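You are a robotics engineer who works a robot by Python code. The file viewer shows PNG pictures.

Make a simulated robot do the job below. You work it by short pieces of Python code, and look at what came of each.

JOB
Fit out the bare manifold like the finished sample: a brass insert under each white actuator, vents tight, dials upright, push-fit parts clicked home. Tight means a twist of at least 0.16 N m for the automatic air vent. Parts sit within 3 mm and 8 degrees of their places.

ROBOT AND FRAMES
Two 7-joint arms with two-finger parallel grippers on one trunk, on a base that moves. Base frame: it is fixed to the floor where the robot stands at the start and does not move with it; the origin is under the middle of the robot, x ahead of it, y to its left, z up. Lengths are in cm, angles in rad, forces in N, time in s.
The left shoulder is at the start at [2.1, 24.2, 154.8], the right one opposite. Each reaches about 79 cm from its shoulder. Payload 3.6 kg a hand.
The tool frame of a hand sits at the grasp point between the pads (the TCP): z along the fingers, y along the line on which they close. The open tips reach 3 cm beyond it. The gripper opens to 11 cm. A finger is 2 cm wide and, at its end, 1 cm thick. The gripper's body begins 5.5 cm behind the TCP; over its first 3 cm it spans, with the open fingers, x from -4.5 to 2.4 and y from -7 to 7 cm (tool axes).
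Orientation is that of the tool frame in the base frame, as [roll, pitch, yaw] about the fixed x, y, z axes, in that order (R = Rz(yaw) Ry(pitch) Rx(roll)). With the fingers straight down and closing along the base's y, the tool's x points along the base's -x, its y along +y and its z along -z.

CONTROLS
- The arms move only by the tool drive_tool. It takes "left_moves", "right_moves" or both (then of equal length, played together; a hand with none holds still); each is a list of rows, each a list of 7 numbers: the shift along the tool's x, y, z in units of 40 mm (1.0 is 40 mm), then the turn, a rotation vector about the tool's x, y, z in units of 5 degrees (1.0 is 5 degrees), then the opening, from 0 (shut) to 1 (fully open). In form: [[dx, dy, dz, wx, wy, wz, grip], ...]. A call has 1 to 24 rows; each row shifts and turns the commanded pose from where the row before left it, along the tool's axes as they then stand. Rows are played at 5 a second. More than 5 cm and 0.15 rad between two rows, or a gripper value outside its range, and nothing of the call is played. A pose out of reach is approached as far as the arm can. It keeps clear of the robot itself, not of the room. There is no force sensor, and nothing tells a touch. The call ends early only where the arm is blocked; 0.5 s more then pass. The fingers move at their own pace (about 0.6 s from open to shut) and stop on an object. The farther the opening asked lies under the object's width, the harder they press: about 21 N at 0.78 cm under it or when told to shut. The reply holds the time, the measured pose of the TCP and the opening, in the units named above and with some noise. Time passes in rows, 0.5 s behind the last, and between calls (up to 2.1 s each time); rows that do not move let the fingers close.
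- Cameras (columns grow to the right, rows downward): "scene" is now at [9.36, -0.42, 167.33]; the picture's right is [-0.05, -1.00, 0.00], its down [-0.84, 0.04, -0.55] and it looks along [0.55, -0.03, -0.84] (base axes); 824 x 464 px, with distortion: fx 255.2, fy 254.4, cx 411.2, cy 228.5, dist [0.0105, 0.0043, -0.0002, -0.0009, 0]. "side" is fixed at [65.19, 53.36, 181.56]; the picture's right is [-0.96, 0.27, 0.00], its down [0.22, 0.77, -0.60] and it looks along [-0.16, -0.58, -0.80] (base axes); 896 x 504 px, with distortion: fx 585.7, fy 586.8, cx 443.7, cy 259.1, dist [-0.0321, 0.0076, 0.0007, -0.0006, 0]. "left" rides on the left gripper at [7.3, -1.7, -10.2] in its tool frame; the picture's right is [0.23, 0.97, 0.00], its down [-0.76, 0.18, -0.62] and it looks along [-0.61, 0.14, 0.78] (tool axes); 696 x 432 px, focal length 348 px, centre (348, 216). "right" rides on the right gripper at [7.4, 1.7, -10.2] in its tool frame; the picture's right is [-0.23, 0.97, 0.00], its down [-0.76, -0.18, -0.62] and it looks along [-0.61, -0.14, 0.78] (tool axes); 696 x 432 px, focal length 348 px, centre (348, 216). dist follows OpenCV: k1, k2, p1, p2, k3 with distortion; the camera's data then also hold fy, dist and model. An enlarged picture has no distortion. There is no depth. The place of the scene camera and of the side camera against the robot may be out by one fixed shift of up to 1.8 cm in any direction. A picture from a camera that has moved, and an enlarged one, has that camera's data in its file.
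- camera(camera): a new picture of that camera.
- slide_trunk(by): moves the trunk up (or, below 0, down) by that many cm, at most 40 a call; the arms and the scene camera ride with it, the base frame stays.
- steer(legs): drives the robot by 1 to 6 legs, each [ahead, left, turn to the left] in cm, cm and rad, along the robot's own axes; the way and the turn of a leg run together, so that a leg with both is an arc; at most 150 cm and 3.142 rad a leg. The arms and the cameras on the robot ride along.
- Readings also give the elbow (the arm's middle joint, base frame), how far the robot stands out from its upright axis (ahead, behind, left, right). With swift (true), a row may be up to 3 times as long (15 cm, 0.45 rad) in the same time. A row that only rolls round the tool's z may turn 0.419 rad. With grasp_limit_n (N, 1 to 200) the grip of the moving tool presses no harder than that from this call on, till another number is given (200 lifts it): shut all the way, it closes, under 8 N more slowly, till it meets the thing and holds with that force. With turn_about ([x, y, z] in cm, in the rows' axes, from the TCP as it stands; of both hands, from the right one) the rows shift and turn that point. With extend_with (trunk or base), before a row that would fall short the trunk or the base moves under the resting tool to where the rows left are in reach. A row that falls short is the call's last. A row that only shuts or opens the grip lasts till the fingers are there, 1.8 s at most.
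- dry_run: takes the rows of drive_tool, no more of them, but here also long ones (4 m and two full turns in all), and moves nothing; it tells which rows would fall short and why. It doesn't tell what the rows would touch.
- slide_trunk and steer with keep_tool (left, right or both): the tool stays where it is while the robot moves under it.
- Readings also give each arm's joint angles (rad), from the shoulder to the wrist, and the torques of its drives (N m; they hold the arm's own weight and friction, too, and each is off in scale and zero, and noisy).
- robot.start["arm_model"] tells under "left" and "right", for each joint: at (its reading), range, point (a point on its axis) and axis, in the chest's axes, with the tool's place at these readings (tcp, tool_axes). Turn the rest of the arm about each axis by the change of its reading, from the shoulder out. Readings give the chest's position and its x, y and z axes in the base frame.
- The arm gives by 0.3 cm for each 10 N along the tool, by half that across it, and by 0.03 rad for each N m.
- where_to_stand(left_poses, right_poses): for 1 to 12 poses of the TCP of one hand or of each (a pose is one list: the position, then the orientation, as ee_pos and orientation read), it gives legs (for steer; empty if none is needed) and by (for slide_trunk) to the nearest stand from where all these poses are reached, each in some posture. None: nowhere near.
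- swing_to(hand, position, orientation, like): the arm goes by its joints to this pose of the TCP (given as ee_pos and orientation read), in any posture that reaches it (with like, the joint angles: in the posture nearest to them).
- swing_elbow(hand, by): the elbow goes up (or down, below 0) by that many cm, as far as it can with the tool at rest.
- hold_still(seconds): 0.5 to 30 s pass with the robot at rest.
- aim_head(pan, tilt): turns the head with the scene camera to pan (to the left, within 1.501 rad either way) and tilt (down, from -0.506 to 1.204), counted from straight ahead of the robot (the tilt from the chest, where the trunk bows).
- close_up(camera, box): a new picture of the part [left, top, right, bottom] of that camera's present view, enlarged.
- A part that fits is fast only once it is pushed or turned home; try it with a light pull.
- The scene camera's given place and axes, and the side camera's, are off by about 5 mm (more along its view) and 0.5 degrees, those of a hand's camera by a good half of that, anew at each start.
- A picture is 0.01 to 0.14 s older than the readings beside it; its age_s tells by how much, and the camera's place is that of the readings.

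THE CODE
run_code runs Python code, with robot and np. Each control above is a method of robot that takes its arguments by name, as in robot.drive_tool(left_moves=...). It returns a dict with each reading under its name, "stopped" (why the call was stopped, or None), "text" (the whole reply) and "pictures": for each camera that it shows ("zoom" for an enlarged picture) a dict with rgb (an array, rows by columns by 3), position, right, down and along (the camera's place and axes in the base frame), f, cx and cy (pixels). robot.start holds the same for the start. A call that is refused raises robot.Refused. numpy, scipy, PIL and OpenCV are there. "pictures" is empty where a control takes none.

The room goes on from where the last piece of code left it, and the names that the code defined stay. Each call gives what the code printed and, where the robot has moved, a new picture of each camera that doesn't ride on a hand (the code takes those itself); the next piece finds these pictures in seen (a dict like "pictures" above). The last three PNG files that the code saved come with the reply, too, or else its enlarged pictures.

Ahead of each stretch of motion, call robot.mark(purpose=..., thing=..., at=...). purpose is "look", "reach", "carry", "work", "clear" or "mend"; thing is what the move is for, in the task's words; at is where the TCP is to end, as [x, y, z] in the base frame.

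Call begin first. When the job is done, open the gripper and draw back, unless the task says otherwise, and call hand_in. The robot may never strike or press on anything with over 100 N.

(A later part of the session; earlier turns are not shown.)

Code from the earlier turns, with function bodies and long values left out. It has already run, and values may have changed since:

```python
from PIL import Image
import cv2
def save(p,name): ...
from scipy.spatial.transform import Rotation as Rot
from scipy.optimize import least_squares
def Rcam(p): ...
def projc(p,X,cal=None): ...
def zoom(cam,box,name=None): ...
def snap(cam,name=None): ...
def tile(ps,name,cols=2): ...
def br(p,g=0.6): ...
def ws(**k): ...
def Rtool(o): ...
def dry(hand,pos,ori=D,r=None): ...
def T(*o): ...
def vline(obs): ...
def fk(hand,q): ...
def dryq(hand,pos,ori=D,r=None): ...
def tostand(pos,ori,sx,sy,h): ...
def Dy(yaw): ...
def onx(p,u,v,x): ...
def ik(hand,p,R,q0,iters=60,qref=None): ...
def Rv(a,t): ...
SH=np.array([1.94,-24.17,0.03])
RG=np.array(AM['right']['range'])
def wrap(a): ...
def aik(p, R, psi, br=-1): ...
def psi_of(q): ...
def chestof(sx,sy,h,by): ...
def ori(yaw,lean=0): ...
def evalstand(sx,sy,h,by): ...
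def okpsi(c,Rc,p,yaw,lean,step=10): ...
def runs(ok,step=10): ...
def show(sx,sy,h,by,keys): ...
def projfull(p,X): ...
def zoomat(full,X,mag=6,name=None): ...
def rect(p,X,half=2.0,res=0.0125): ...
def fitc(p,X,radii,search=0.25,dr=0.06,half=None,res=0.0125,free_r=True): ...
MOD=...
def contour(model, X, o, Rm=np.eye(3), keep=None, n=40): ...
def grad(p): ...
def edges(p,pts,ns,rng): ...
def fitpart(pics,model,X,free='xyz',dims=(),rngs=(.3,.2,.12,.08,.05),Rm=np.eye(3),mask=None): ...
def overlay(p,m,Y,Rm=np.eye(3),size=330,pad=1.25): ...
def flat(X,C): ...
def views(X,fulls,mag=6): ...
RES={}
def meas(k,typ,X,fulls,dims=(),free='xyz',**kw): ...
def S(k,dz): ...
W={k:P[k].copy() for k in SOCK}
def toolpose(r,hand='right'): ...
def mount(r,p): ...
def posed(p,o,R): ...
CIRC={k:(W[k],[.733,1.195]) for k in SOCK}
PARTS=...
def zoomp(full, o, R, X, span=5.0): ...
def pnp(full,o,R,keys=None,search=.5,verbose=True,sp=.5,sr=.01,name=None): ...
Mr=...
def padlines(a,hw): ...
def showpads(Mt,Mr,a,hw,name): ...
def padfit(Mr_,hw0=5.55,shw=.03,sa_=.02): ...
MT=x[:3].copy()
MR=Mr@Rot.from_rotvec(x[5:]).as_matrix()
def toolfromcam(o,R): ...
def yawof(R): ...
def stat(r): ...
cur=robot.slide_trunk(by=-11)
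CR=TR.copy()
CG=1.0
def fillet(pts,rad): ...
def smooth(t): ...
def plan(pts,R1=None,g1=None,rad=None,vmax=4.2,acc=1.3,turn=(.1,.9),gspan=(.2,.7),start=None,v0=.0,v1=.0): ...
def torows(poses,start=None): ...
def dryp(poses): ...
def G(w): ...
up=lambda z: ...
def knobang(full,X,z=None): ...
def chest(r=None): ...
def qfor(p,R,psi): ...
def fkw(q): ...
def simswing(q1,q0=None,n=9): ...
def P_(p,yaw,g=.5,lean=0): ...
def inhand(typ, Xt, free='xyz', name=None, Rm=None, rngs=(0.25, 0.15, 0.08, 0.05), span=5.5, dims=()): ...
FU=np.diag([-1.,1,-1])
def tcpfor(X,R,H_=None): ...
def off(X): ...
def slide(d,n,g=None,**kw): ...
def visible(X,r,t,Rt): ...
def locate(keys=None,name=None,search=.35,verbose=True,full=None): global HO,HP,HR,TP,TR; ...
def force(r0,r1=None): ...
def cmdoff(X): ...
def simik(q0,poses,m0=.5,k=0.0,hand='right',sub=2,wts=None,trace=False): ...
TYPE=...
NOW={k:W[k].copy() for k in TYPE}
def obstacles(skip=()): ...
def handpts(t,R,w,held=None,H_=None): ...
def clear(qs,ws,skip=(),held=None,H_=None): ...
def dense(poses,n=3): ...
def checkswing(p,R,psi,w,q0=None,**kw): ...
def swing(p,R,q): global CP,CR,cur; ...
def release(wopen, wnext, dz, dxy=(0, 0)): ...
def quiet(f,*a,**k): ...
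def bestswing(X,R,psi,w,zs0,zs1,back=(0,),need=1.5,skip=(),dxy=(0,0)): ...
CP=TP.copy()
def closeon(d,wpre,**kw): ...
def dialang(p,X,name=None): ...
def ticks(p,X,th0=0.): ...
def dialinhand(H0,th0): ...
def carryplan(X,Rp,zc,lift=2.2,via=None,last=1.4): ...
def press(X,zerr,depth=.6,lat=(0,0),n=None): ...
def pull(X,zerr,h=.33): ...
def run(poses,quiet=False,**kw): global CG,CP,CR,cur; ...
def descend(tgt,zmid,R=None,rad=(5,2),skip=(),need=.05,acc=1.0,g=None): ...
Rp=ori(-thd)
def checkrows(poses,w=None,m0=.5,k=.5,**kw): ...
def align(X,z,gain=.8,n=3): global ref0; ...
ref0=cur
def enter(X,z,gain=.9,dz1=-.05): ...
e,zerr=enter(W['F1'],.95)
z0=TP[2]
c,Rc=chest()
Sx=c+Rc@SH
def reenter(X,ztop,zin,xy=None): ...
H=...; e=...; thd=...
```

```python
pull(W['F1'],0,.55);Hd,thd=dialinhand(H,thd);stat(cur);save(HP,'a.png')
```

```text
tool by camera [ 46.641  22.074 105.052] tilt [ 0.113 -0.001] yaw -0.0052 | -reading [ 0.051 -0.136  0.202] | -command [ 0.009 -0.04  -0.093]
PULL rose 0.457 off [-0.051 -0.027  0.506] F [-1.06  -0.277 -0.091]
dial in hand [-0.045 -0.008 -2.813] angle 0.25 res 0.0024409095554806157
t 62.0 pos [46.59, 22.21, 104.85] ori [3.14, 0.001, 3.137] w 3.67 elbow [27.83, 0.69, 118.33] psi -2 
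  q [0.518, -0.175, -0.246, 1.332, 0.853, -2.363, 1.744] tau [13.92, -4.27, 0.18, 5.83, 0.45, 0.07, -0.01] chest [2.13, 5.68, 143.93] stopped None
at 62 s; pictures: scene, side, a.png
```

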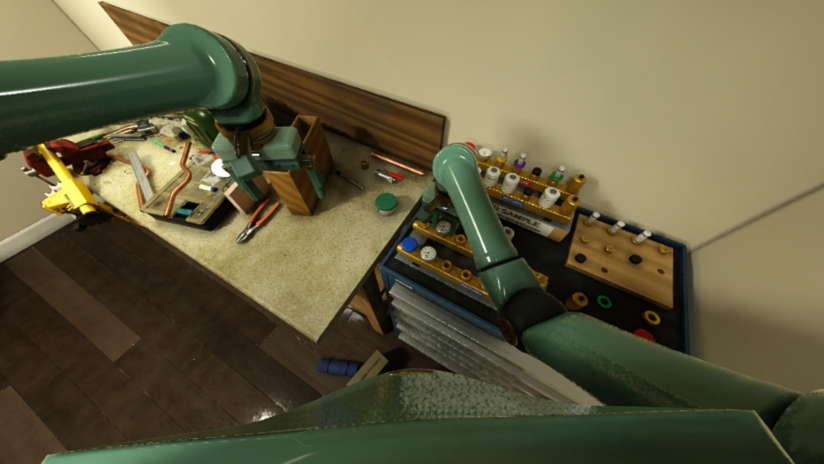

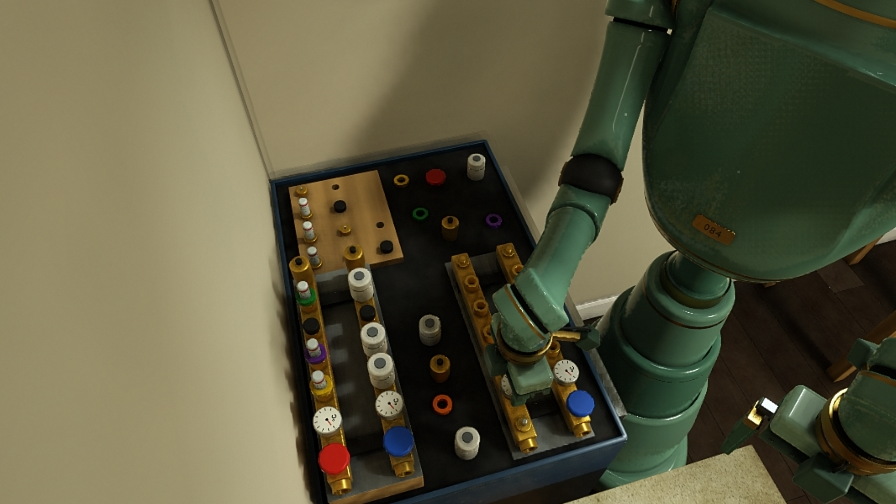

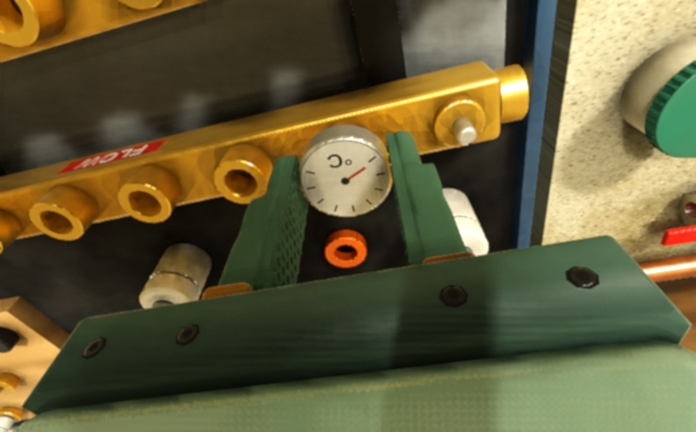

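```python
H=Hd.copy()
robot.mark(purpose='mend',thing='dial',at=list(tcpfor(W['F1'],Rp)))
e=reenter(W['F1'],2.1,1.0)
assert e[2]<1.2
robot.mark(purpose='work',thing='dial',at=list(tcpfor(W['F1'],Rp)))
e=press(W['F1']+up(.05),-.05,depth=.65);H,thd=dialinhand(H,thd);print(off(W['F1']))
def lightpull(wtrue,under=.14,h=.5):
    base=np.r_[CP[:2],TP[2]+.03];z0=TP[2]
    run([((CP+base)/2,CR,CG),(base,CR,CG),(base+up(.03),CR,G(wtrue-under)),(base+up(h*.5),CR,G(wtrue-under)),(base+up(h),CR,G(wtrue-under))],quiet=True)
    locate(verbose=False);print('LIGHT PULL hand rose %.3f'%(TP[2]-z0),'w',cur['right_grip_width'],'F',force(ref0))
lightpull(3.76);H,thd=dialinhand(H-up(.3),thd);print('dial',off(W['F1']));save(HP,'a.png')
```

```text
tool by camera [ 46.651  22.091 105.325] tilt [ 0.063 -0.1  ] yaw -0.0068 | -reading [ 0.011 -0.129  0.105] | -command [ 0.019 -0.023 -0.183]
REENTER [-0.061 -0.008  0.817] cmd [-0.083  0.019  1.   ] F [-1.363 -0.41  -0.381]
tool by camera [ 46.689  22.083 104.566] tilt [ 0.071 -0.05 ] yaw -0.0059 | -reading [ 0.019 -0.227  0.166] | -command [ 0.057 -0.031  0.607]
PRESS off [-0.023 -0.014  0.007] F [  2.591   4.408 -18.977] w 3.67
dial in hand [-0.043 -0.012 -2.816] angle 0.25 res 0.0017940781131087933
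[-0.021 -0.018  0.054]
tool by camera [ 46.62   22.071 104.851] tilt [-0.048 -0.021] yaw -0.0057 | -reading [ 0.04  -0.259  0.261] | -command [-0.013 -0.043 -0.244]
LIGHT PULL hand rose 0.286 w 3.76 F [-1.3   -1.158  4.661]
dial in hand [ 0.034 -0.007 -3.094] angle 0.20 res 0.0019913232090437633
dial [-0.02  -0.025  0.063]
at 67 s; pictures: scene, side, a.png
```

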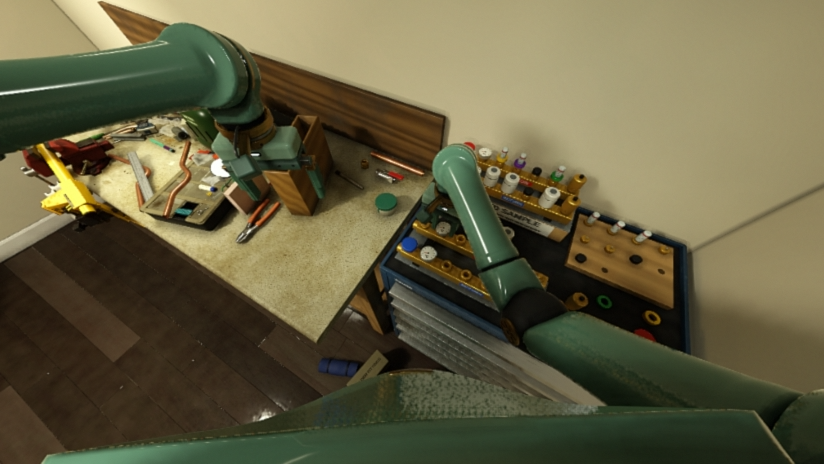

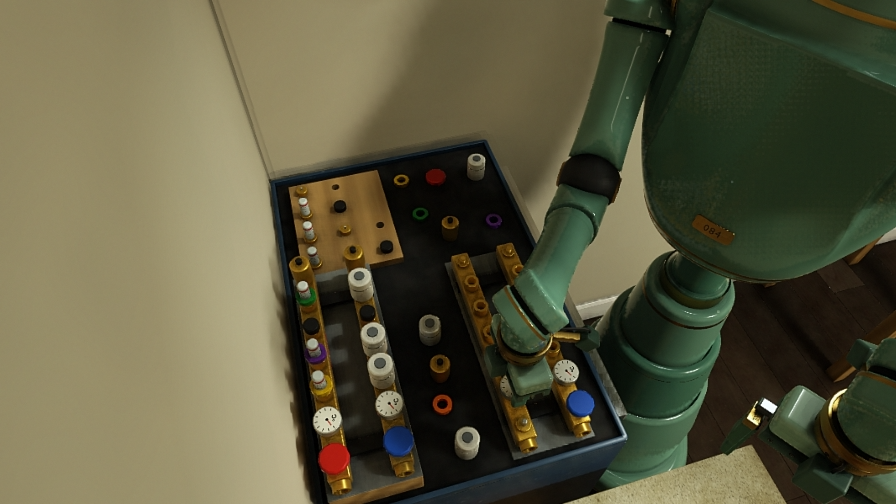

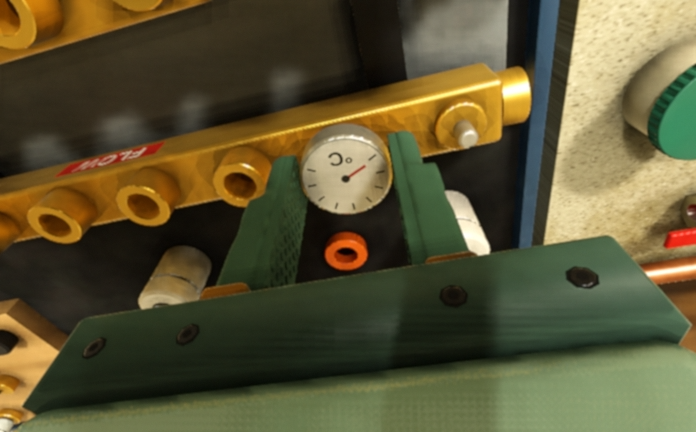

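```python
BIAS=np.array([.05,-.01,-.08])
def grasppose(k,yaw,lean,tip):
    R=ori(yaw,lean);tc=NOW[k]+up(tip+np.sin(abs(lean)));ax=Rv([0,0,1],yaw)@[1,0,0]
    return tc-3*R[:,2]+ax*np.tan(lean)*.35,R
def leave(wopen):
    base=np.r_[CP[:2],max(CP[2],TP[2])];return [(base,CR,G(wopen))]
def reachplan(tgt,R,wopen,wnext,zl,via,zmid,turn=(.12,.85),rl=None,rv=7,rend=(4,2),lastlen=None):
    a=leave(wopen);c=tgt-BIAS;p0=a[-1][0]
    pts=[[p0[0],p0[1],zl]]+via+[[c[0],c[1],zmid],c]
    rl=rl or (max(zl-p0[2]-1.3,.5),5)
    return a+plan(pts,R,G(wnext),rad=[rl]+[rv]*len(via)+[rend],start=a[-1],turn=turn,gspan=(.15,.5))
def both(ps,**kw):
    for m0,k in((0,0),(.45,.5)): Q=checkrows(ps,m0=m0,k=k,**kw)
    return dryp(ps)
HELD=None
tgt,Rg=grasppose('i3',0,.2,.25);print(tgt)
ps=reachplan(tgt,Rg,4.5,3.1,107.6,[[52.5,2,107],[60,-21,105.6]],104.3)
t=both(ps,skip=['i3','dial2'])
```

```text
[ 70.87  -29.451 101.129]
  psi [0, -4, -6, -4, 2, 13, 22, 27, 28, 28] q end [ 0.487  0.723  0.275  0.742  0.932 -1.526  0.327] elbow [ 38.923 -24.882 124.977] min elbow y -26.2 min margin 0.15
  clearance [('tray', (0.32, 59, 8)), ('F2', (0.66, 0, 14)), ('m3', (0.9, 50, 25)), ('F1', (1.07, 0, 15)), ('F0', (1.42, 0, 38))]
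  psi [4, 10, 19, 32, 39, 45, 51, 52, 47, 43] q end [ 0.467  0.813  0.044  0.742  1.121 -1.457  0.386] elbow [ 38.925 -26.659 126.127] min elbow y -31.9 min margin 0.29
  clearance [('wallR', (-1.81, 44, 51)), ('tray', (0.32, 59, 8)), ('F2', (0.7, 2, 14)), ('m3', (0.9, 50, 25)), ('F1', (1.05, 0, 15))]
dry 20 every row is in reach
at 67 s; pictures: scene, side
```

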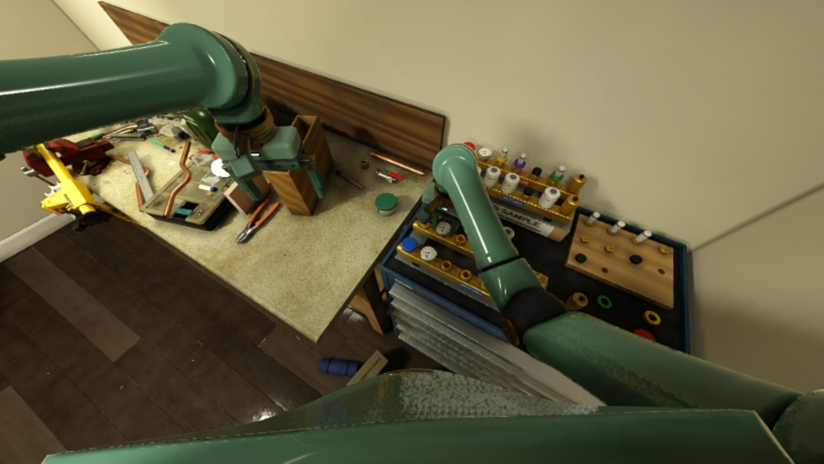

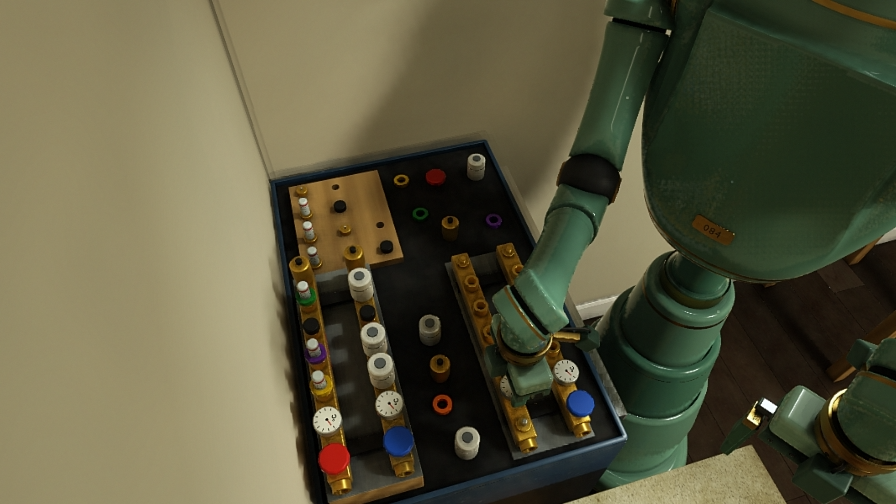

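```python
qc=[0.356,0.66,0.428,0.951,1.016,-1.922,0.517]
pc=plan([[64.81,-29.4,105.6],[57,-14,105.8],[52.5,2,107.4],[46.67,22.02,108.2],[46.67,22.02,106.85]],ori(0),0.,rad=[(2.4,4),7,7,(5,1.2)],start=(np.array([64.81,-29.4,101.06]),ori(0),0))
def margins(Q): 
    M=np.minimum(Q-RG[:,0],RG[:,1]-Q);return [(int(m.argmin())+1,round(float(m.min()),2)) for m in M]
print(margins(simik(qc,pc,0,0)));print(margins(simik(cur['right_joint angles'],ps,0,0)))
q6_=[0.15,0.483,0.3,1.48,1.19,-2.189,0.234];p6=plan([[58.37,-17.54,107.8],[38.37,22.2,108.1],[38.37,22.2,106.7]],ori(.79),0.,rad=[(4.4,5),(5,1.26)],start=(np.array([58.37,-17.54,100.91]),ori(.785),0))
Q=simik(q6_,p6,0,0);print(margins(Q),[int(np.degrees(psi_of(q))) for q in Q])
Q=simik([0.609,0.147,-0.869,1.585,1.44,-2.365,1.571],[(np.array([38.39,22.2,z]),ori(.79),0) for z in(105,106,107.5,109,109.5)],0,0);print(margins(Q),[int(np.degrees(psi_of(q))) for q in Q])
ps=reachplan(tgt,Rg,4.5,3.1,107.2,[[53.5,4,106.4],[60,-21,105.4]],104.3,turn=(.08,.6))
t=both(ps,skip=['i3','dial2']);print(margins(simik(cur['right_joint angles'],ps,0,0)))
```

```text
[(6, 0.9), (6, 0.8), (6, 0.68), (6, 0.56), (6, 0.44), (6, 0.33), (6, 0.23), (6, 0.14), (6, 0.08), (6, 0.04), (6, 0.03), (6, 0.05), (6, 0.09), (6, 0.15), (2, 0.19), (2, 0.17), (2, 0.17), (2, 0.19)]
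[(2, 0.23), (2, 0.22), (2, 0.2), (2, 0.21), (6, 0.23), (6, 0.18), (6, 0.15), (6, 0.16), (6, 0.2), (6, 0.27), (6, 0.37), (6, 0.48), (6, 0.59), (6, 0.7), (6, 0.82), (6, 0.95), (4, 1.07), (4, 0.85), (4, 0.74), (4, 0.71)]
[(6, 0.65), (6, 0.55), (6, 0.38), (6, 0.23), (6, 0.15), (6, 0.1), (6, 0.07), (6, 0.06), (6, 0.04), (6, 0.03), (6, 0.03), (6, 0.03), (6, 0.05), (6, 0.11), (6, 0.2), (6, 0.25)] [26, 25, 24, 23, 23, 23, 23, 24, 24, 23, 21, 19, 16, 14, 13, 14]
[(6, 0.55), (6, 0.5), (6, 0.43), (6, 0.37), (6, 0.35)] [33, 34, 34, 35, 36]
  psi [0, -3, -4, 0, 9, 19, 27, 32, 31, 31] q end [ 0.482  0.738  0.236  0.742  0.965 -1.516  0.338] elbow [ 38.903 -25.206 125.146] min elbow y -27.1 min margin 0.21
  clearance [('tray', (0.32, 59, 8)), ('F2', (0.66, 0, 14)), ('m3', (0.9, 50, 25)), ('F1', (1.07, 0, 15)), ('F0', (1.42, 0, 38))]
  psi [4, 10, 18, 27, 35, 43, 50, 52, 48, 44] q end [ 0.467  0.816  0.035  0.742  1.128 -1.454  0.387] elbow [ 38.93  -26.721 126.178] min elbow y -32.1 min margin 0.29
  clearance [('wallR', (-1.98, 44, 51)), ('tray', (0.32, 59, 8)), ('F2', (0.7, 2, 14)), ('m3', (0.9, 50, 25)), ('F1', (1.05, 0, 15))]
dry 20 every row is in reach
[(2, 0.23), (2, 0.22), (2, 0.21), (2, 0.22), (2, 0.26), (6, 0.27), (6, 0.28), (6, 0.32), (6, 0.38), (6, 0.46), (6, 0.55), (6, 0.64), (6, 0.71), (6, 0.79), (6, 0.88), (6, 0.98), (4, 1.06), (4, 0.85), (4, 0.74), (4, 0.71)]
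at 67 s; pictures: scene, side
```

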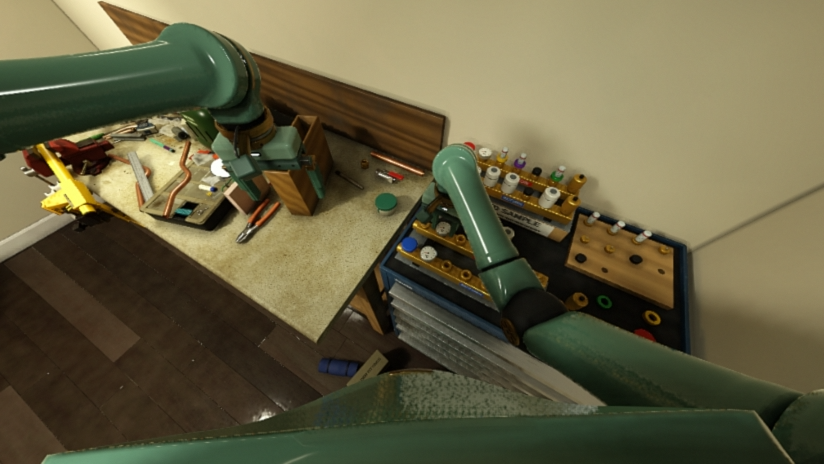

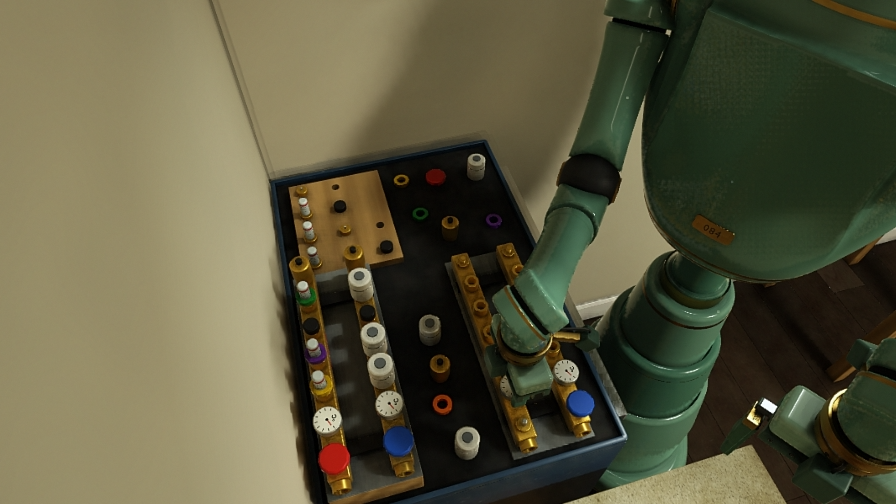

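```python
ps=reachplan(tgt,Rg,4.5,3.1,107.4,[[53,3,106.6],[61,-22,105.4]],104.3)
Q=checkrows(ps,m0=0,k=0,skip=['i3','dial2'])
robot.mark(purpose='reach',thing='brass insert',at=list(tgt))
run(ps);locate(full='a.png');print('to target',TP-tgt)
```

```text
psi [0, -3, -5, -2, 4, 14, 23, 28, 29, 28] q end [ 0.486  0.727  0.267  0.742  0.939 -1.524  0.329] elbow [ 38.918 -24.953 125.013] min elbow y -26.4 min margin 0.20
  clearance [('tray', (0.32, 59, 8)), ('F2', (0.66, 0, 14)), ('m3', (0.94, 50, 25)), ('F1', (1.07, 0, 15)), ('F0', (1.42, 0, 38))]
t 71.7 pos [70.89, -29.18, 101.01] ori [-3.139, 0.196, -3.14] w 3.15 elbow [38.98, -24.74, 124.85] psi 29 
  q [0.49, 0.726, 0.265, 0.737, 0.934, -1.525, 0.328] tau [10.95, 12.2, 2.7, 5.59, 0.12, 0.3, -0.02] chest [2.17, 5.61, 143.88] stopped None
pnp ['i3', 'm2', 'm3'] rms 0.22 d [-0.108 -0.105 -0.152] [-0.041  0.044 -0.014] sd [0.033 0.031 0.034] [0.094 0.104 0.089]
tool by camera [ 70.788 -29.528 101.168] tilt [11.353 -0.175] yaw 0.0005 | -reading [-0.102 -0.348  0.158] | -command [-0.032 -0.086 -0.041]
to target [-0.082 -0.076  0.039]
at 72 s; pictures: scene, side, a.png
```

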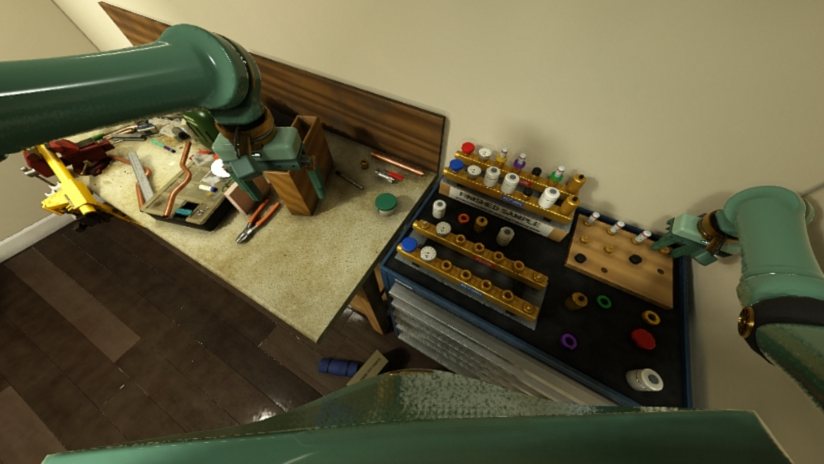

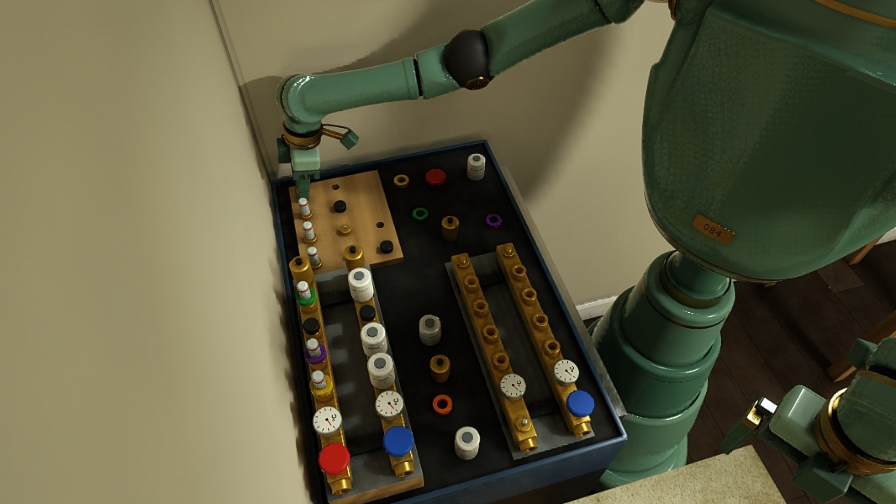

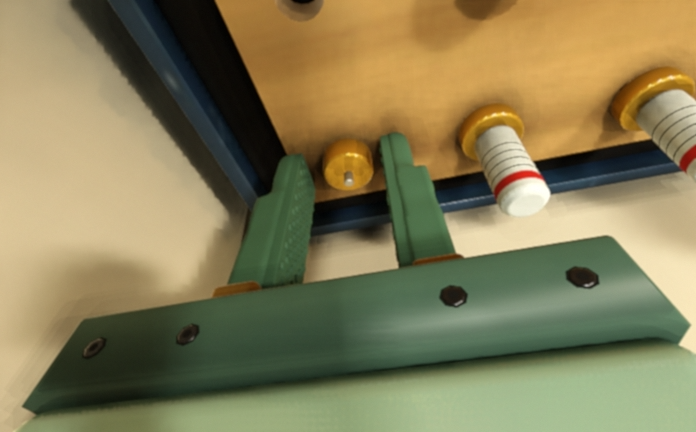

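```python
def grab(k,tgt,wpre,gain=.8,dz=0,name='b.png'):
    global TP,TR,H,HM,HELD,HP,ref0,HK
    d=(tgt-TP)*gain+up(dz);t0,R0_,_=fkw(np.array(cur['right_joint angles']));tp,tr=TP.copy(),TR.copy();ref=cur
    closeon(d,wpre);PARTS.pop(k,None);CIRC.pop(k,None)
    t1,R1_,_=fkw(np.array(cur['right_joint angles']));TP=tp+t1-t0;TR=R1_@R0_.T@tr;HP=snap('right','a.png')
    exp=FU@TR.T@(NOW[k]-TP);HM=FU@TR.T;print('tool',TP-tgt,'expected',exp,'F',force(ref))
    H=inhand(TYPE[k],exp,'xy',name,Rm=HM);HELD=TYPE[k];HK=k
    if NOW[k][2]>97: CIRC['h_'+k]=(np.r_[W[k][:2],97.70],[.768])
grab('i3',tgt-up(.12),2.65)
print(inhand('ins',H,'xyz',Rm=HM))
```

```text
t 72.3 pos [70.96, -29.23, 100.95] ori [-3.138, 0.196, -3.14] w 1.95 elbow [39.1, -24.71, 124.87] psi 29 
  q [0.503, 0.726, 0.258, 0.719, 0.929, -1.513, 0.319] tau [9.7, 11.26, 2.81, 5.15, 0.3, 0.24, 0.03] chest [2.12, 5.62, 143.89] stopped None
tool [0.06  0.03  0.125] expected [-0.224 -0.024 -3.419] F [-0.296  0.634 -1.853]
in hand (upright tool frame) [-0.059 -0.023 -3.419] [0.49] 
in hand (upright tool frame) [-0.083 -0.016 -3.374] [0.49] 
[-0.083 -0.016 -3.374]
at 72 s; pictures: scene, side, a.png, b.png
```

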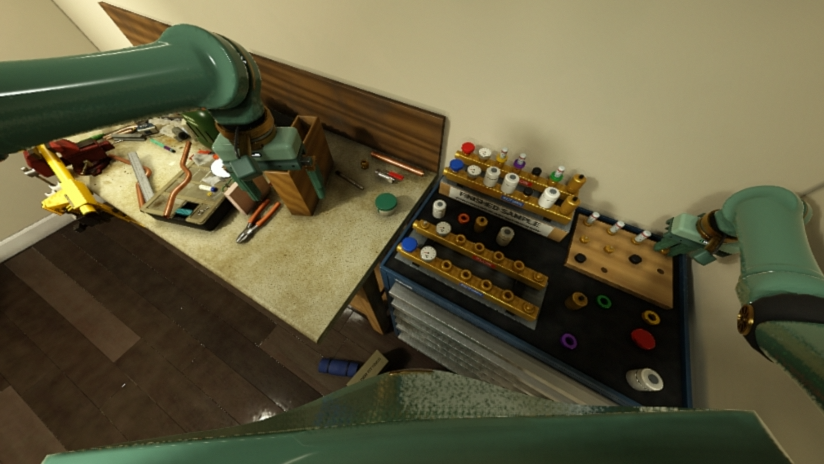

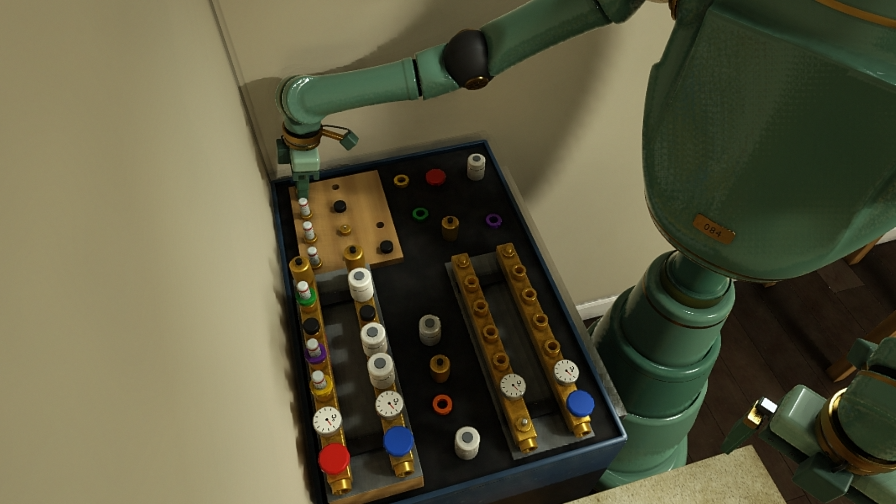

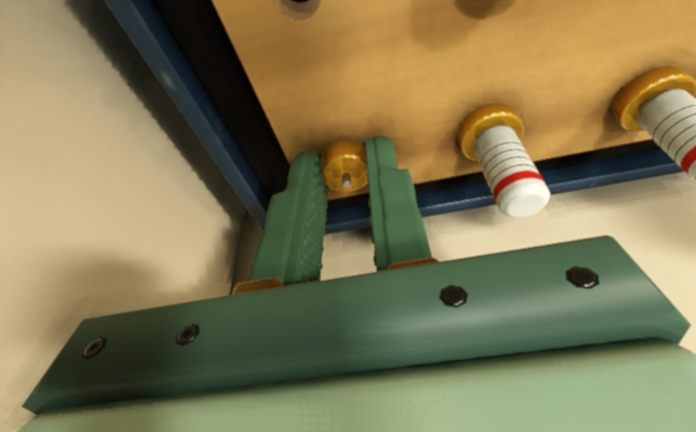

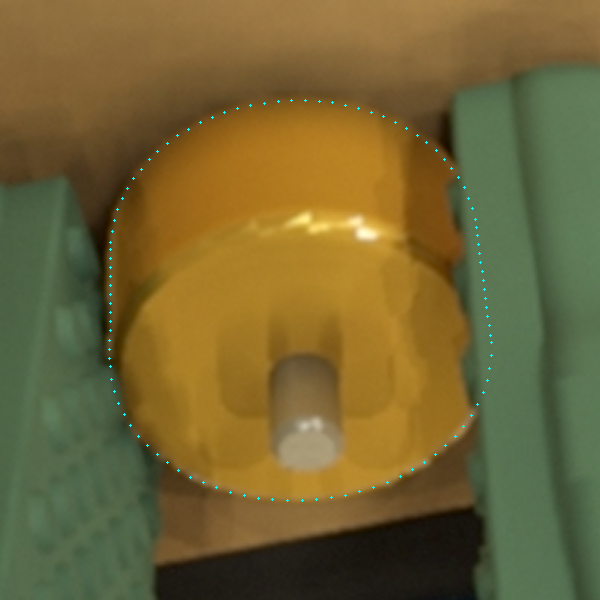

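```python
D1=snap('side');S1=snap('scene');ovs=[]
meas('pin',[[.18,1.1,1.7,.04]],W['i2'],(D1,),[(0,0),(0,2)],free='')
MOD['pin']=RES['pin']['model']
tp=TP.copy();locate();print('fk-based',tp)
Hp=inhand('pin',H,'xy','b.png',Rm=HM,rngs=(.1,.06,.04),span=3)
print('pin - head',Hp-H)
def inhand6(typ,H0,Rm,name=None,span=5):
    # also fit the tilt about the closing axis
    m=MOD[typ] if isinstance(typ,str) else typ;best=None
    z=zoomp(HP,FU@MT,FU@MR,np.array(H0)+Rm@up((m[0][1]+m[-1][2])/2),span);q=posed(z,FU@MT,FU@MR);w=cur['right_grip_width']/2;o=FU@MT
    x=np.r_[H0,0.,0.]
    for rng in(.15,.08,.05,.04):
        Rr=Rv([0,1,0],x[3])@Rv([1,0,0],x[4])@Rm;pts,ns,keep=contour(m,x[:3],o,Rr);uv,n2,wt,sc=edges(q,pts,ns,rng);d=o-pts
        for t in np.linspace(0,.9,90):
            s=pts+d*t;wt[(np.abs(s[:,0])<1.08)&(np.abs(s[:,1])>w-.06)&(np.abs(s[:,1])<w+1.6)&(s[:,2]>-3.06)]=0;wt[(s[:,2]>5.4)&(s[:,0]>-2.5)]=0
        f=lambda x:np.r_[((projc(q,contour(m,x[:3],o,Rv([0,1,0],x[3])@Rv([1,0,0],x[4])@Rm,keep)[0])-uv)*n2).sum(1)/sc*wt/.02,(x[2]-H0[2])/.03,x[1]/.03,x[3]/.05,x[4]/.01]
        so=least_squares(f,x,loss='cauchy');x=so.x
    Rr=Rv([0,1,0],x[3])@Rv([1,0,0],x[4])@Rm
    if name: Image.fromarray(overlay(q,m,x[:3],Rr,size=600,pad=1.4)).save(name)
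    print('in hand',x[:3],'tilt deg',np.degrees(x[3:]),'sd',np.sqrt(np.diag(np.linalg.inv(so.jac.T@so.jac)))*[1,1,1,57,57],'inl %.2f'%((np.abs(so.fun[:-4])<1)[wt>.3].mean()));return x[:3],Rr
MOD['ins2']=MOD['ins']+MOD['pin']
inhand6('ins2',H,HM,'a.png')
```

```text
pin [ 64.899 -17.434  97.74 ] [[0.19, 1.1, 1.66, 0.04]] [0.96]
no features
tool by camera [ 71.032 -29.521 101.203] tilt [11.258 -0.116] yaw 0.0009 | -reading [ 0.072 -0.291  0.253] | -command [ 0.147 -0.141  0.121]
fk-based [ 70.93  -29.421 101.134]
in hand (upright tool frame) [-0.04  -0.016 -3.419] [0.9] 
pin - head [0.019 0.007 0.   ]
in hand [-0.127 -0.002 -3.316] tilt deg [ 0.999 -0.116] sd [0.019 0.01  0.031 0.358 0.352] inl 0.94
at 72 s; pictures: b.png, a.png
```

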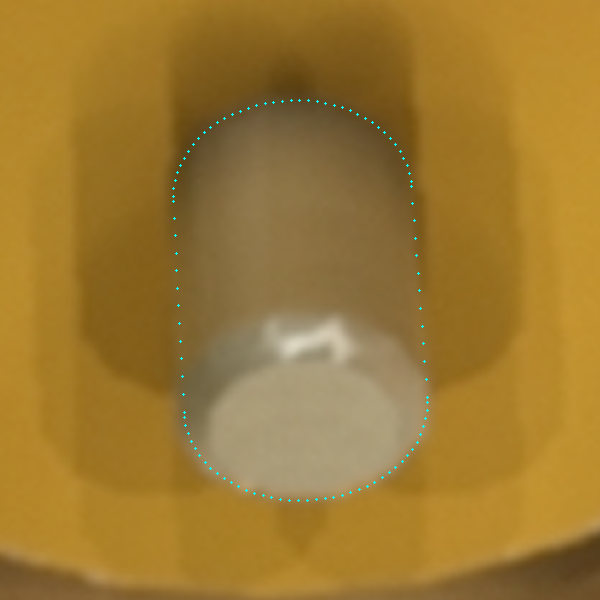

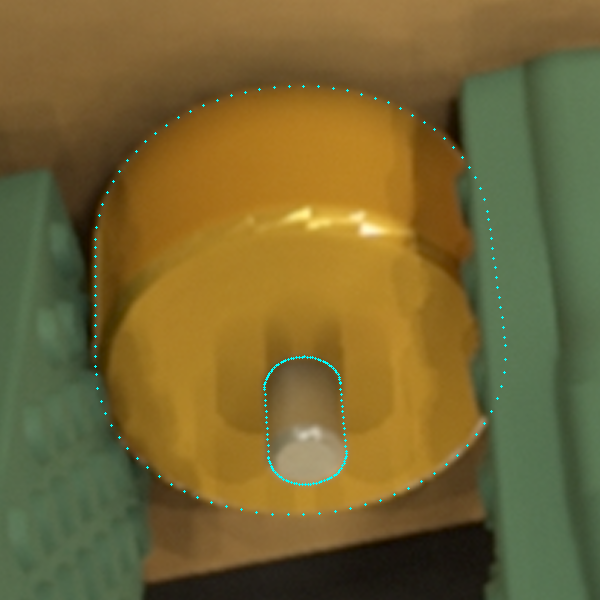

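```python
Rt=Rcam(HP)@Mr.T
o,R,obs=pnp(HP,tp+Rt@MT,Rt@MR,['m2','m3'],search=.2,sp=.06,sr=.001,name='a.png');TP,TR=toolfromcam(o,R);print(TP,FU@TR.T@(NOW['i3']-TP))
```

```text
pnp ['m2', 'm3'] rms 0.27 d [-0.027 -0.035 -0.093] [-0.016  0.016 -0.005] sd [0.034 0.028 0.04 ] [0.056 0.057 0.056]
[ 70.901 -29.46  101.039] [-0.163  0.017 -3.332]
at 72 s; pictures: a.png
```

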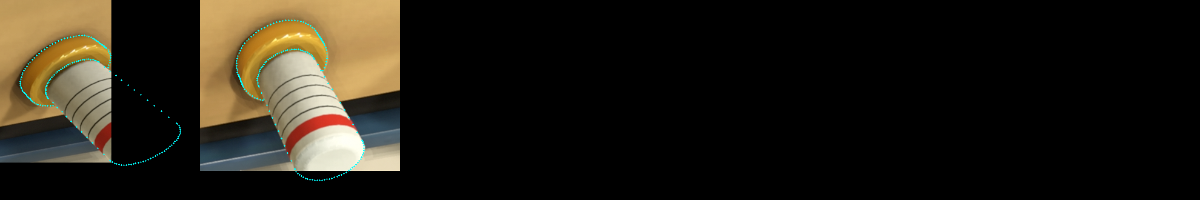

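```python
_src_mid=lambda t:(MOD[t][0][1]+max(c[2] for c in MOD[t]))/2
def pnp(full,o,R,keys=None,search=.5,verbose=True,sp=.5,sr=.01,name=None):
    keys=(list(CIRC)+list(PARTS)) if keys is None else keys;Z={}
    for k in keys:
        X=CIRC[k][0] if k in CIRC else PARTS[k][0]+up(_src_mid(PARTS[k][1]))
        z=zoomp(full,o,R,X,5.0 if k in CIRC or _src_mid(PARTS[k][1])<1.5 else 6.2)
        if z is not None: Z[k]=z
    o0,R0_=o.copy(),R.copy()
    def inside(p,pts):
        uv=projc(p,pts);h,w=p['rgb'].shape[:2];return ((uv[:,0]>6)&(uv[:,0]<w-6)&(uv[:,1]>6)&(uv[:,1]<h-6))*1.
    for it,(s,rngs) in enumerate(((search,(search,.25,.12,.06)),(.1,(.1,.05)))):
        obs=[];ovs=[]
        for k,z in Z.items():
            q=posed(z,o,R)
            if k in CIRC:
                f=fitc(q,CIRC[k][0],CIRC[k][1],search=s,half=max(CIRC[k][1])+s+.3)
                if f and f['inl']>.55 and np.abs(f['r']-CIRC[k][1]).max()<.04: obs.append((k,CIRC[k][0],q,f['uv'],.5 if k[:2]=='h_' else 1.0));ovs.append(cv2.resize(f['ov'],(200,200)))
            else:
                X,t=PARTS[k];f=fitpart([q],MOD[t],X,'xy',rngs=rngs,mask=inside);dz=up(_src_mid(t))
                if f['inl'][0]>(.35 if it==0 else .45): obs.append((k,X+dz,q,projc(q,f['X']+dz)[0],.5));ovs.append(cv2.resize(f['ov'][0],(200,200)))
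        if not obs: print('NO FEATURES');return o,R,[]
        def res(x):
            oo=o0+x[:3];RR=Rot.from_rotvec(x[3:]).as_matrix()@R0_;out=[]
            for k,X,q,uv,w in obs:
                c=(X-oo)@RR;out+=list((c[:2]-c[2]*(uv-[q['cx'],q['cy']])/q['f'])/.01*w)
            return np.r_[out,x[:3]/sp,x[3:]/sr]
        so=least_squares(res,np.r_[o-o0,Rot.from_matrix(R@R0_.T).as_rotvec()],loss='soft_l1',f_scale=2)
        o=o0+so.x[:3];R=Rot.from_rotvec(so.x[3:]).as_matrix()@R0_
    sd=np.sqrt(np.diag(np.linalg.inv(so.jac.T@so.jac)));rms=np.sqrt((so.fun[:-6]**2).mean())
    if verbose or len(obs)<3 or rms>1.3: print('pnp',[ob[0] for ob in obs],'rms %.2f'%rms,'sd',sd[:3])
    if name: tile(ovs,name,6)
    return o,R,obs
GOFF=np.array([-.05,-.21,.19])
H=np.array([-.128,-.003,-3.32]);HM=Rv([0,1,0],np.radians(.8))@FU@TR.T
def placeori(yaw,lean):
    R=ori(yaw,lean);a=R@FU@HM@[0,0,1];ax=np.cross(a,[0,0,1]);return Rot.from_rotvec(ax/max(np.linalg.norm(ax),1e-9)*np.arcsin(np.linalg.norm(ax))).as_matrix()@R
def carry(X,Rp,hz,z1,via,zc,lift=2.3,turn=(.12,.85),rv=7):
    hov=tcpfor(X+up(hz),Rp)-BIAS;zc=max(zc,hov[2]+1.2)
    return plan([[CP[0],CP[1],z1]]+via+[[hov[0],hov[1],zc],hov],Rp,0.,rad=[(max(z1-CP[2]-lift,.5),4)]+[rv]*len(via)+[(5,(zc-hov[2])*.85)],turn=turn)
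Rp=placeori(0,.2);ps=carry(W['R2'],Rp,2.0,105.6,[[58,-17,106],[48,2,107.9]],108.3)
Q=checkrows(ps,w=2,m0=0,k=0,skip=['i3'],held=(.7,-1.6),H_=H);print(margins(Q));t=dryp(ps)
```

```text
psi [28, 28, 27, 25, 19, 10, 1, -5, -9, -8] q end [ 0.135 -0.2   -0.412  1.886  0.671 -2.526  1.855] elbow [ 18.035  -4.407 114.278] min elbow y -26.1 min margin 0.19
  clearance [('tray', (-1.27, 0, 51)), ('mat', (0.38, 0, 51)), ('R2', (0.47, 56, 51)), ('m3', (1.1, 10, 25)), ('F5', (1.13, 37, 55))]
[(4, 0.73), (4, 0.81), (4, 0.95), (6, 1.0), (6, 0.89), (6, 0.8), (6, 0.71), (6, 0.62), (6, 0.54), (6, 0.46), (6, 0.38), (6, 0.32), (6, 0.28), (6, 0.26), (6, 0.25), (2, 0.23), (2, 0.19), (2, 0.19), (2, 0.2)]
dry 19 every row is in reach
at 72 s; pictures: scene, side
```

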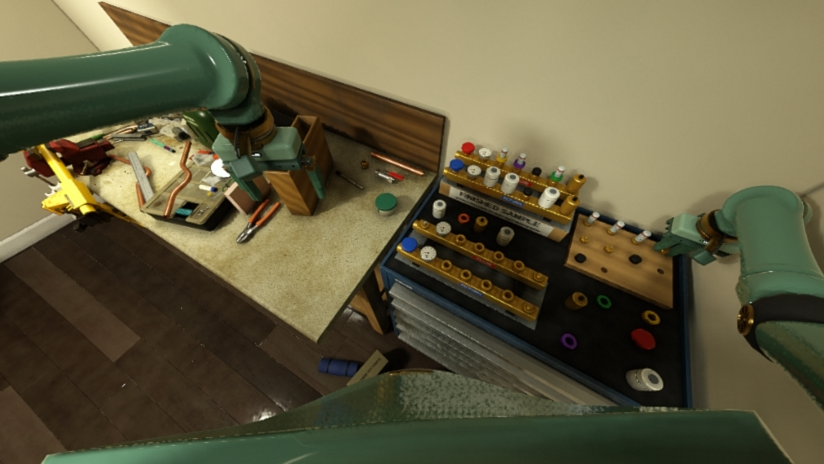

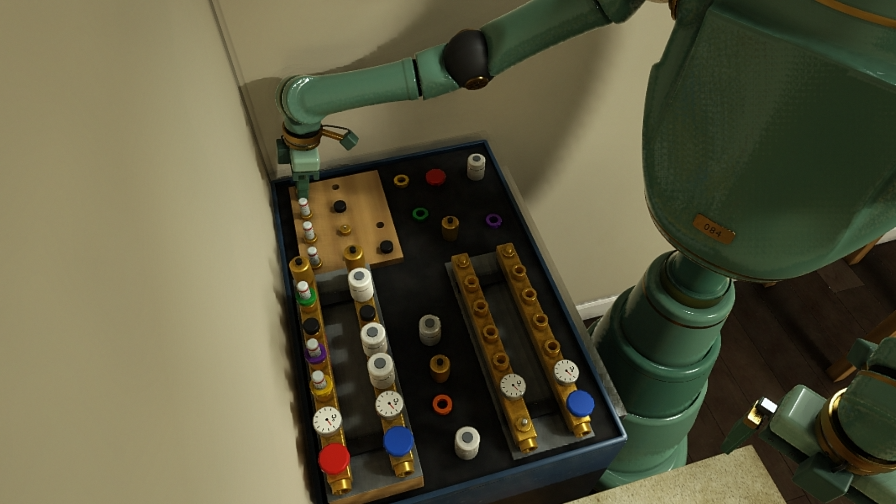

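```python
ps=carry(W['R2'],Rp,2.05,105.6,[[58,-17,106.2],[48,2,108.6]],108.8)
robot.mark(purpose='carry',thing='brass insert',at=list(tcpfor(W['R2'],Rp)))
run(ps);CIRC.pop('R2');locate(full='a.png');Hn,Rn_=inhand6('ins2',H,HM,'b.png');print('off',off(W['R2']),'cmd',cmdoff(W['R2']),'axis',np.degrees((TR@FU@Rn_)[:2,2]))
```

```text
t 76.5 pos [37.87, 17.17, 106.85] ori [-3.136, 0.206, 3.141] w 1.95 elbow [21.31, -6.16, 113.86] psi 1 
  q [0.192, -0.082, -0.501, 1.892, 0.897, -2.621, 2.07] tau [8.75, -4.12, 0.53, 6.22, 0.07, 0.07, 0.06] chest [2.18, 5.62, 143.85] stopped None
pnp ['F4', 'F5', 'R3', 'R4', 'R5', 'dR1', 'dF1', 'ventB', 'F0'] rms 0.54 sd [0.016 0.014 0.018]
tool by camera [ 37.799  17.023 107.022] tilt [11.623 -0.262] yaw -0.0029 | -reading [-0.071 -0.147  0.172] | -command [ 0.153 -0.095 -0.076]
in hand [-0.184  0.014 -3.226] tilt deg [ 0.346 -0.066] sd [0.021 0.01  0.035 0.372 0.36 ] inl 0.96
off [ 0.079 -0.092  2.05 ] cmd [-0.05  0.01  2.13] axis [0.757 0.15 ]
at 77 s; pictures: scene, side, a.png, b.png
```

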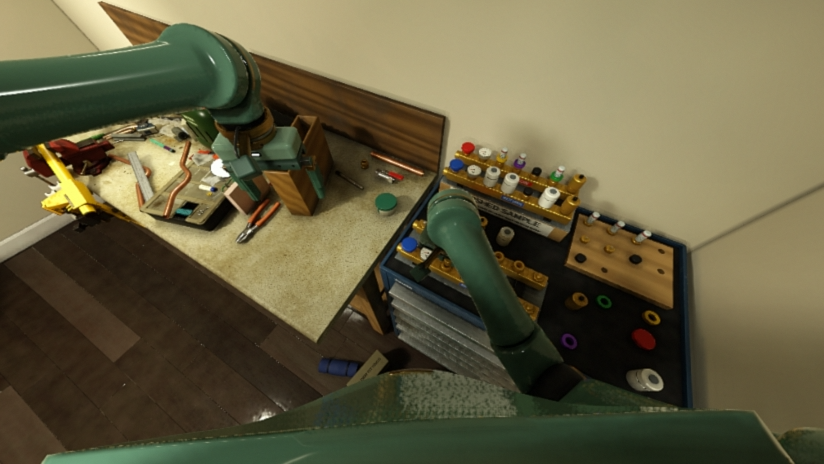

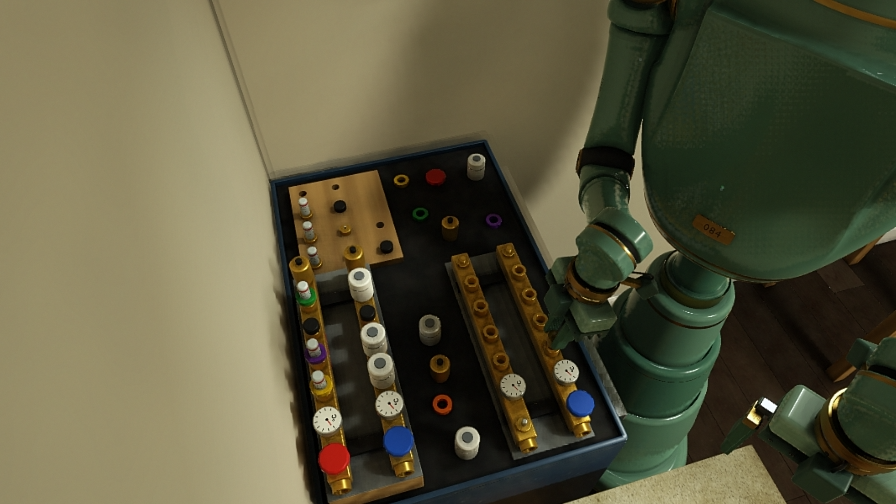

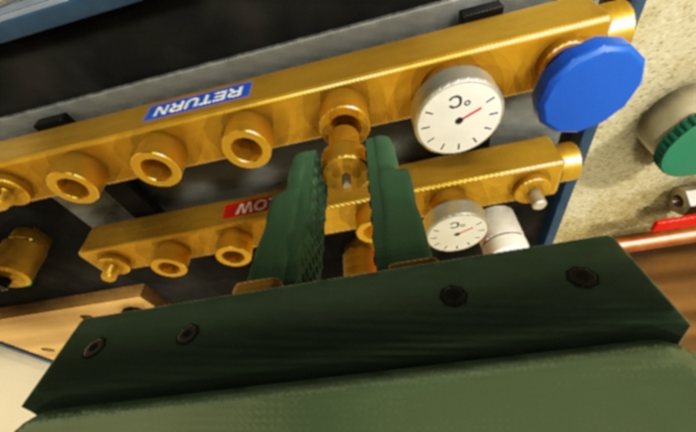

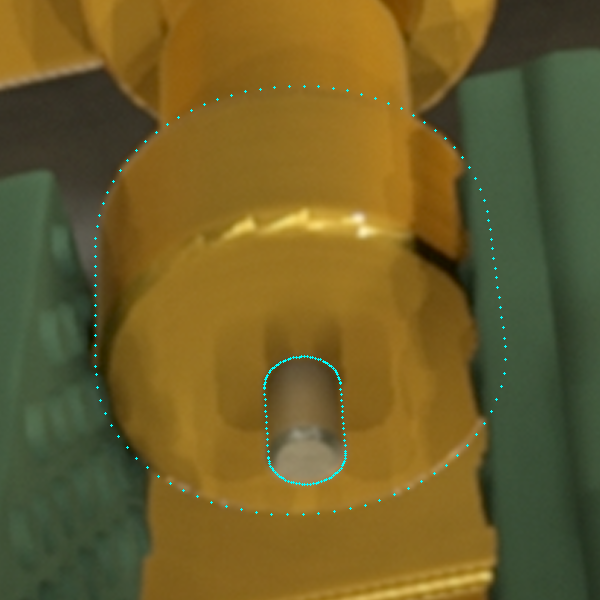

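```python
z=zoom('right',[290,75,406,147]);q=posed(z,FU@MT,FU@MR)
im=overlay(q,[[.7,-1.5,0,.1]],H,HM,size=600,pad=1.6);Image.fromarray(im).save('b.png')
def align(X,z,n=3,keep=.25):
    e=off(X);err=TP-CP;nxt=BIAS+keep*(err-BIAS);d=-e+up(z)+(err-nxt)
    run(slide(d,n),quiet=True);locate(verbose=False);e2=off(X);print('ALIGN from',e,'to',e2,'cmd',cmdoff(X),'F',force(ref0));return e2
ref0=cur;e=align(W['R2'],1.7);save(HP,'a.png')
```

```text
tool by camera [ 37.695  17.098 106.699] tilt [11.712 -0.342] yaw -0.0032 | -reading [-0.035 -0.142  0.219] | -command [ 0.05  -0.048 -0.053]
ALIGN from [ 0.079 -0.092  2.05 ] to [-0.02  -0.021  1.727] cmd [-0.052  0.038  1.783] F [ 1.208  0.841 -0.776]
at 77 s; pictures: scene, side, b.png, a.png
```

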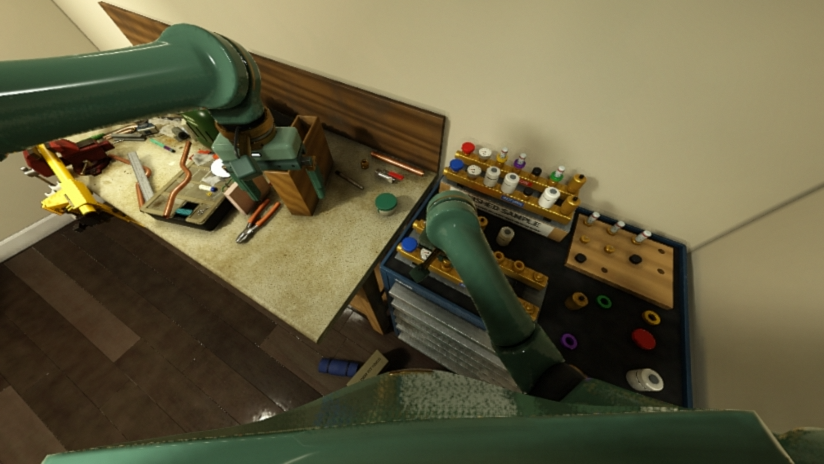

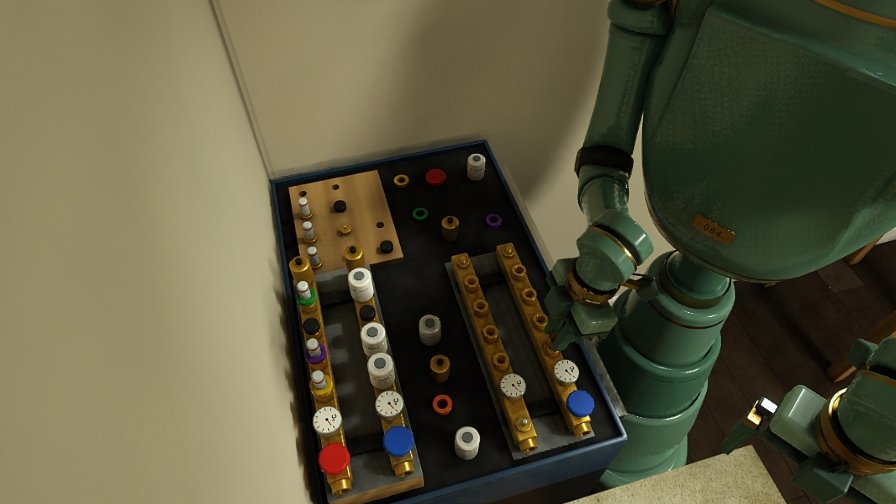

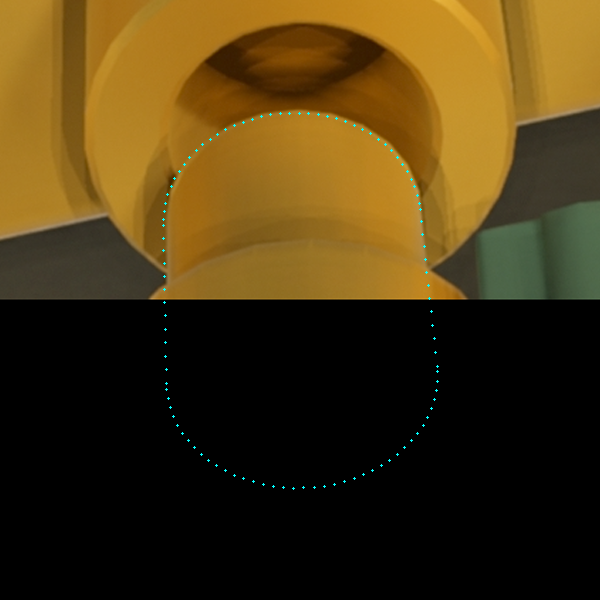

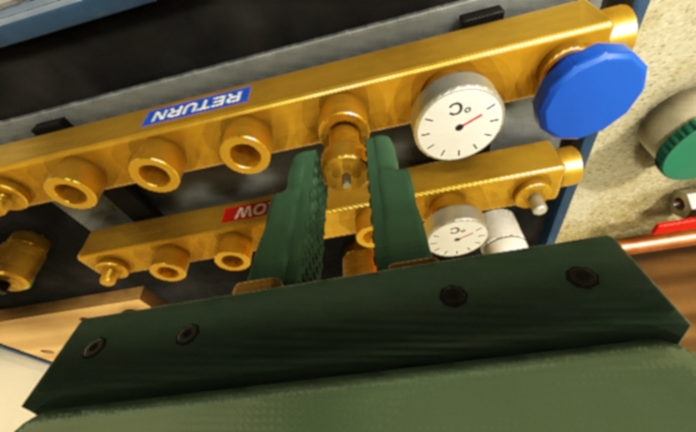

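```python
def enter(X,z,gain=.9,dz1=-.08):
    e=off(X);c=CP+[-e[0]*gain,-e[1]*gain,dz1];d=z-e[2]-dz1;n=3 if abs(d)<1 else 4 if abs(d)<2 else 6
    u=np.arange(1,n+1)/n;ps=[(c,CR,CG)]+[(c+up(d*a),CR,CG) for a in .5*u+.5*smooth(u)]
    zerr=TP[2]-CP[2];run(ps,quiet=True);locate(verbose=False);e2=off(X);print('ENTER from',e,'to',e2,'cmd',cmdoff(X),'F',force(ref0));return e2,zerr
e,zerr=enter(W['R2'],.12);save(HP,'a.png')
```

```text
tool by camera [ 37.675  17.165 105.093] tilt [11.881 -0.458] yaw -0.0028 | -reading [ 0.025 -0.135  0.343] | -command [ 0.013 -0.    -0.051]
ENTER from [-0.02  -0.021  1.727] to [-0.03   0.039  0.123] cmd [-0.034  0.057  0.176] F [ 4.47   3.615 -2.428]
at 79 s; pictures: scene, side, a.png
```

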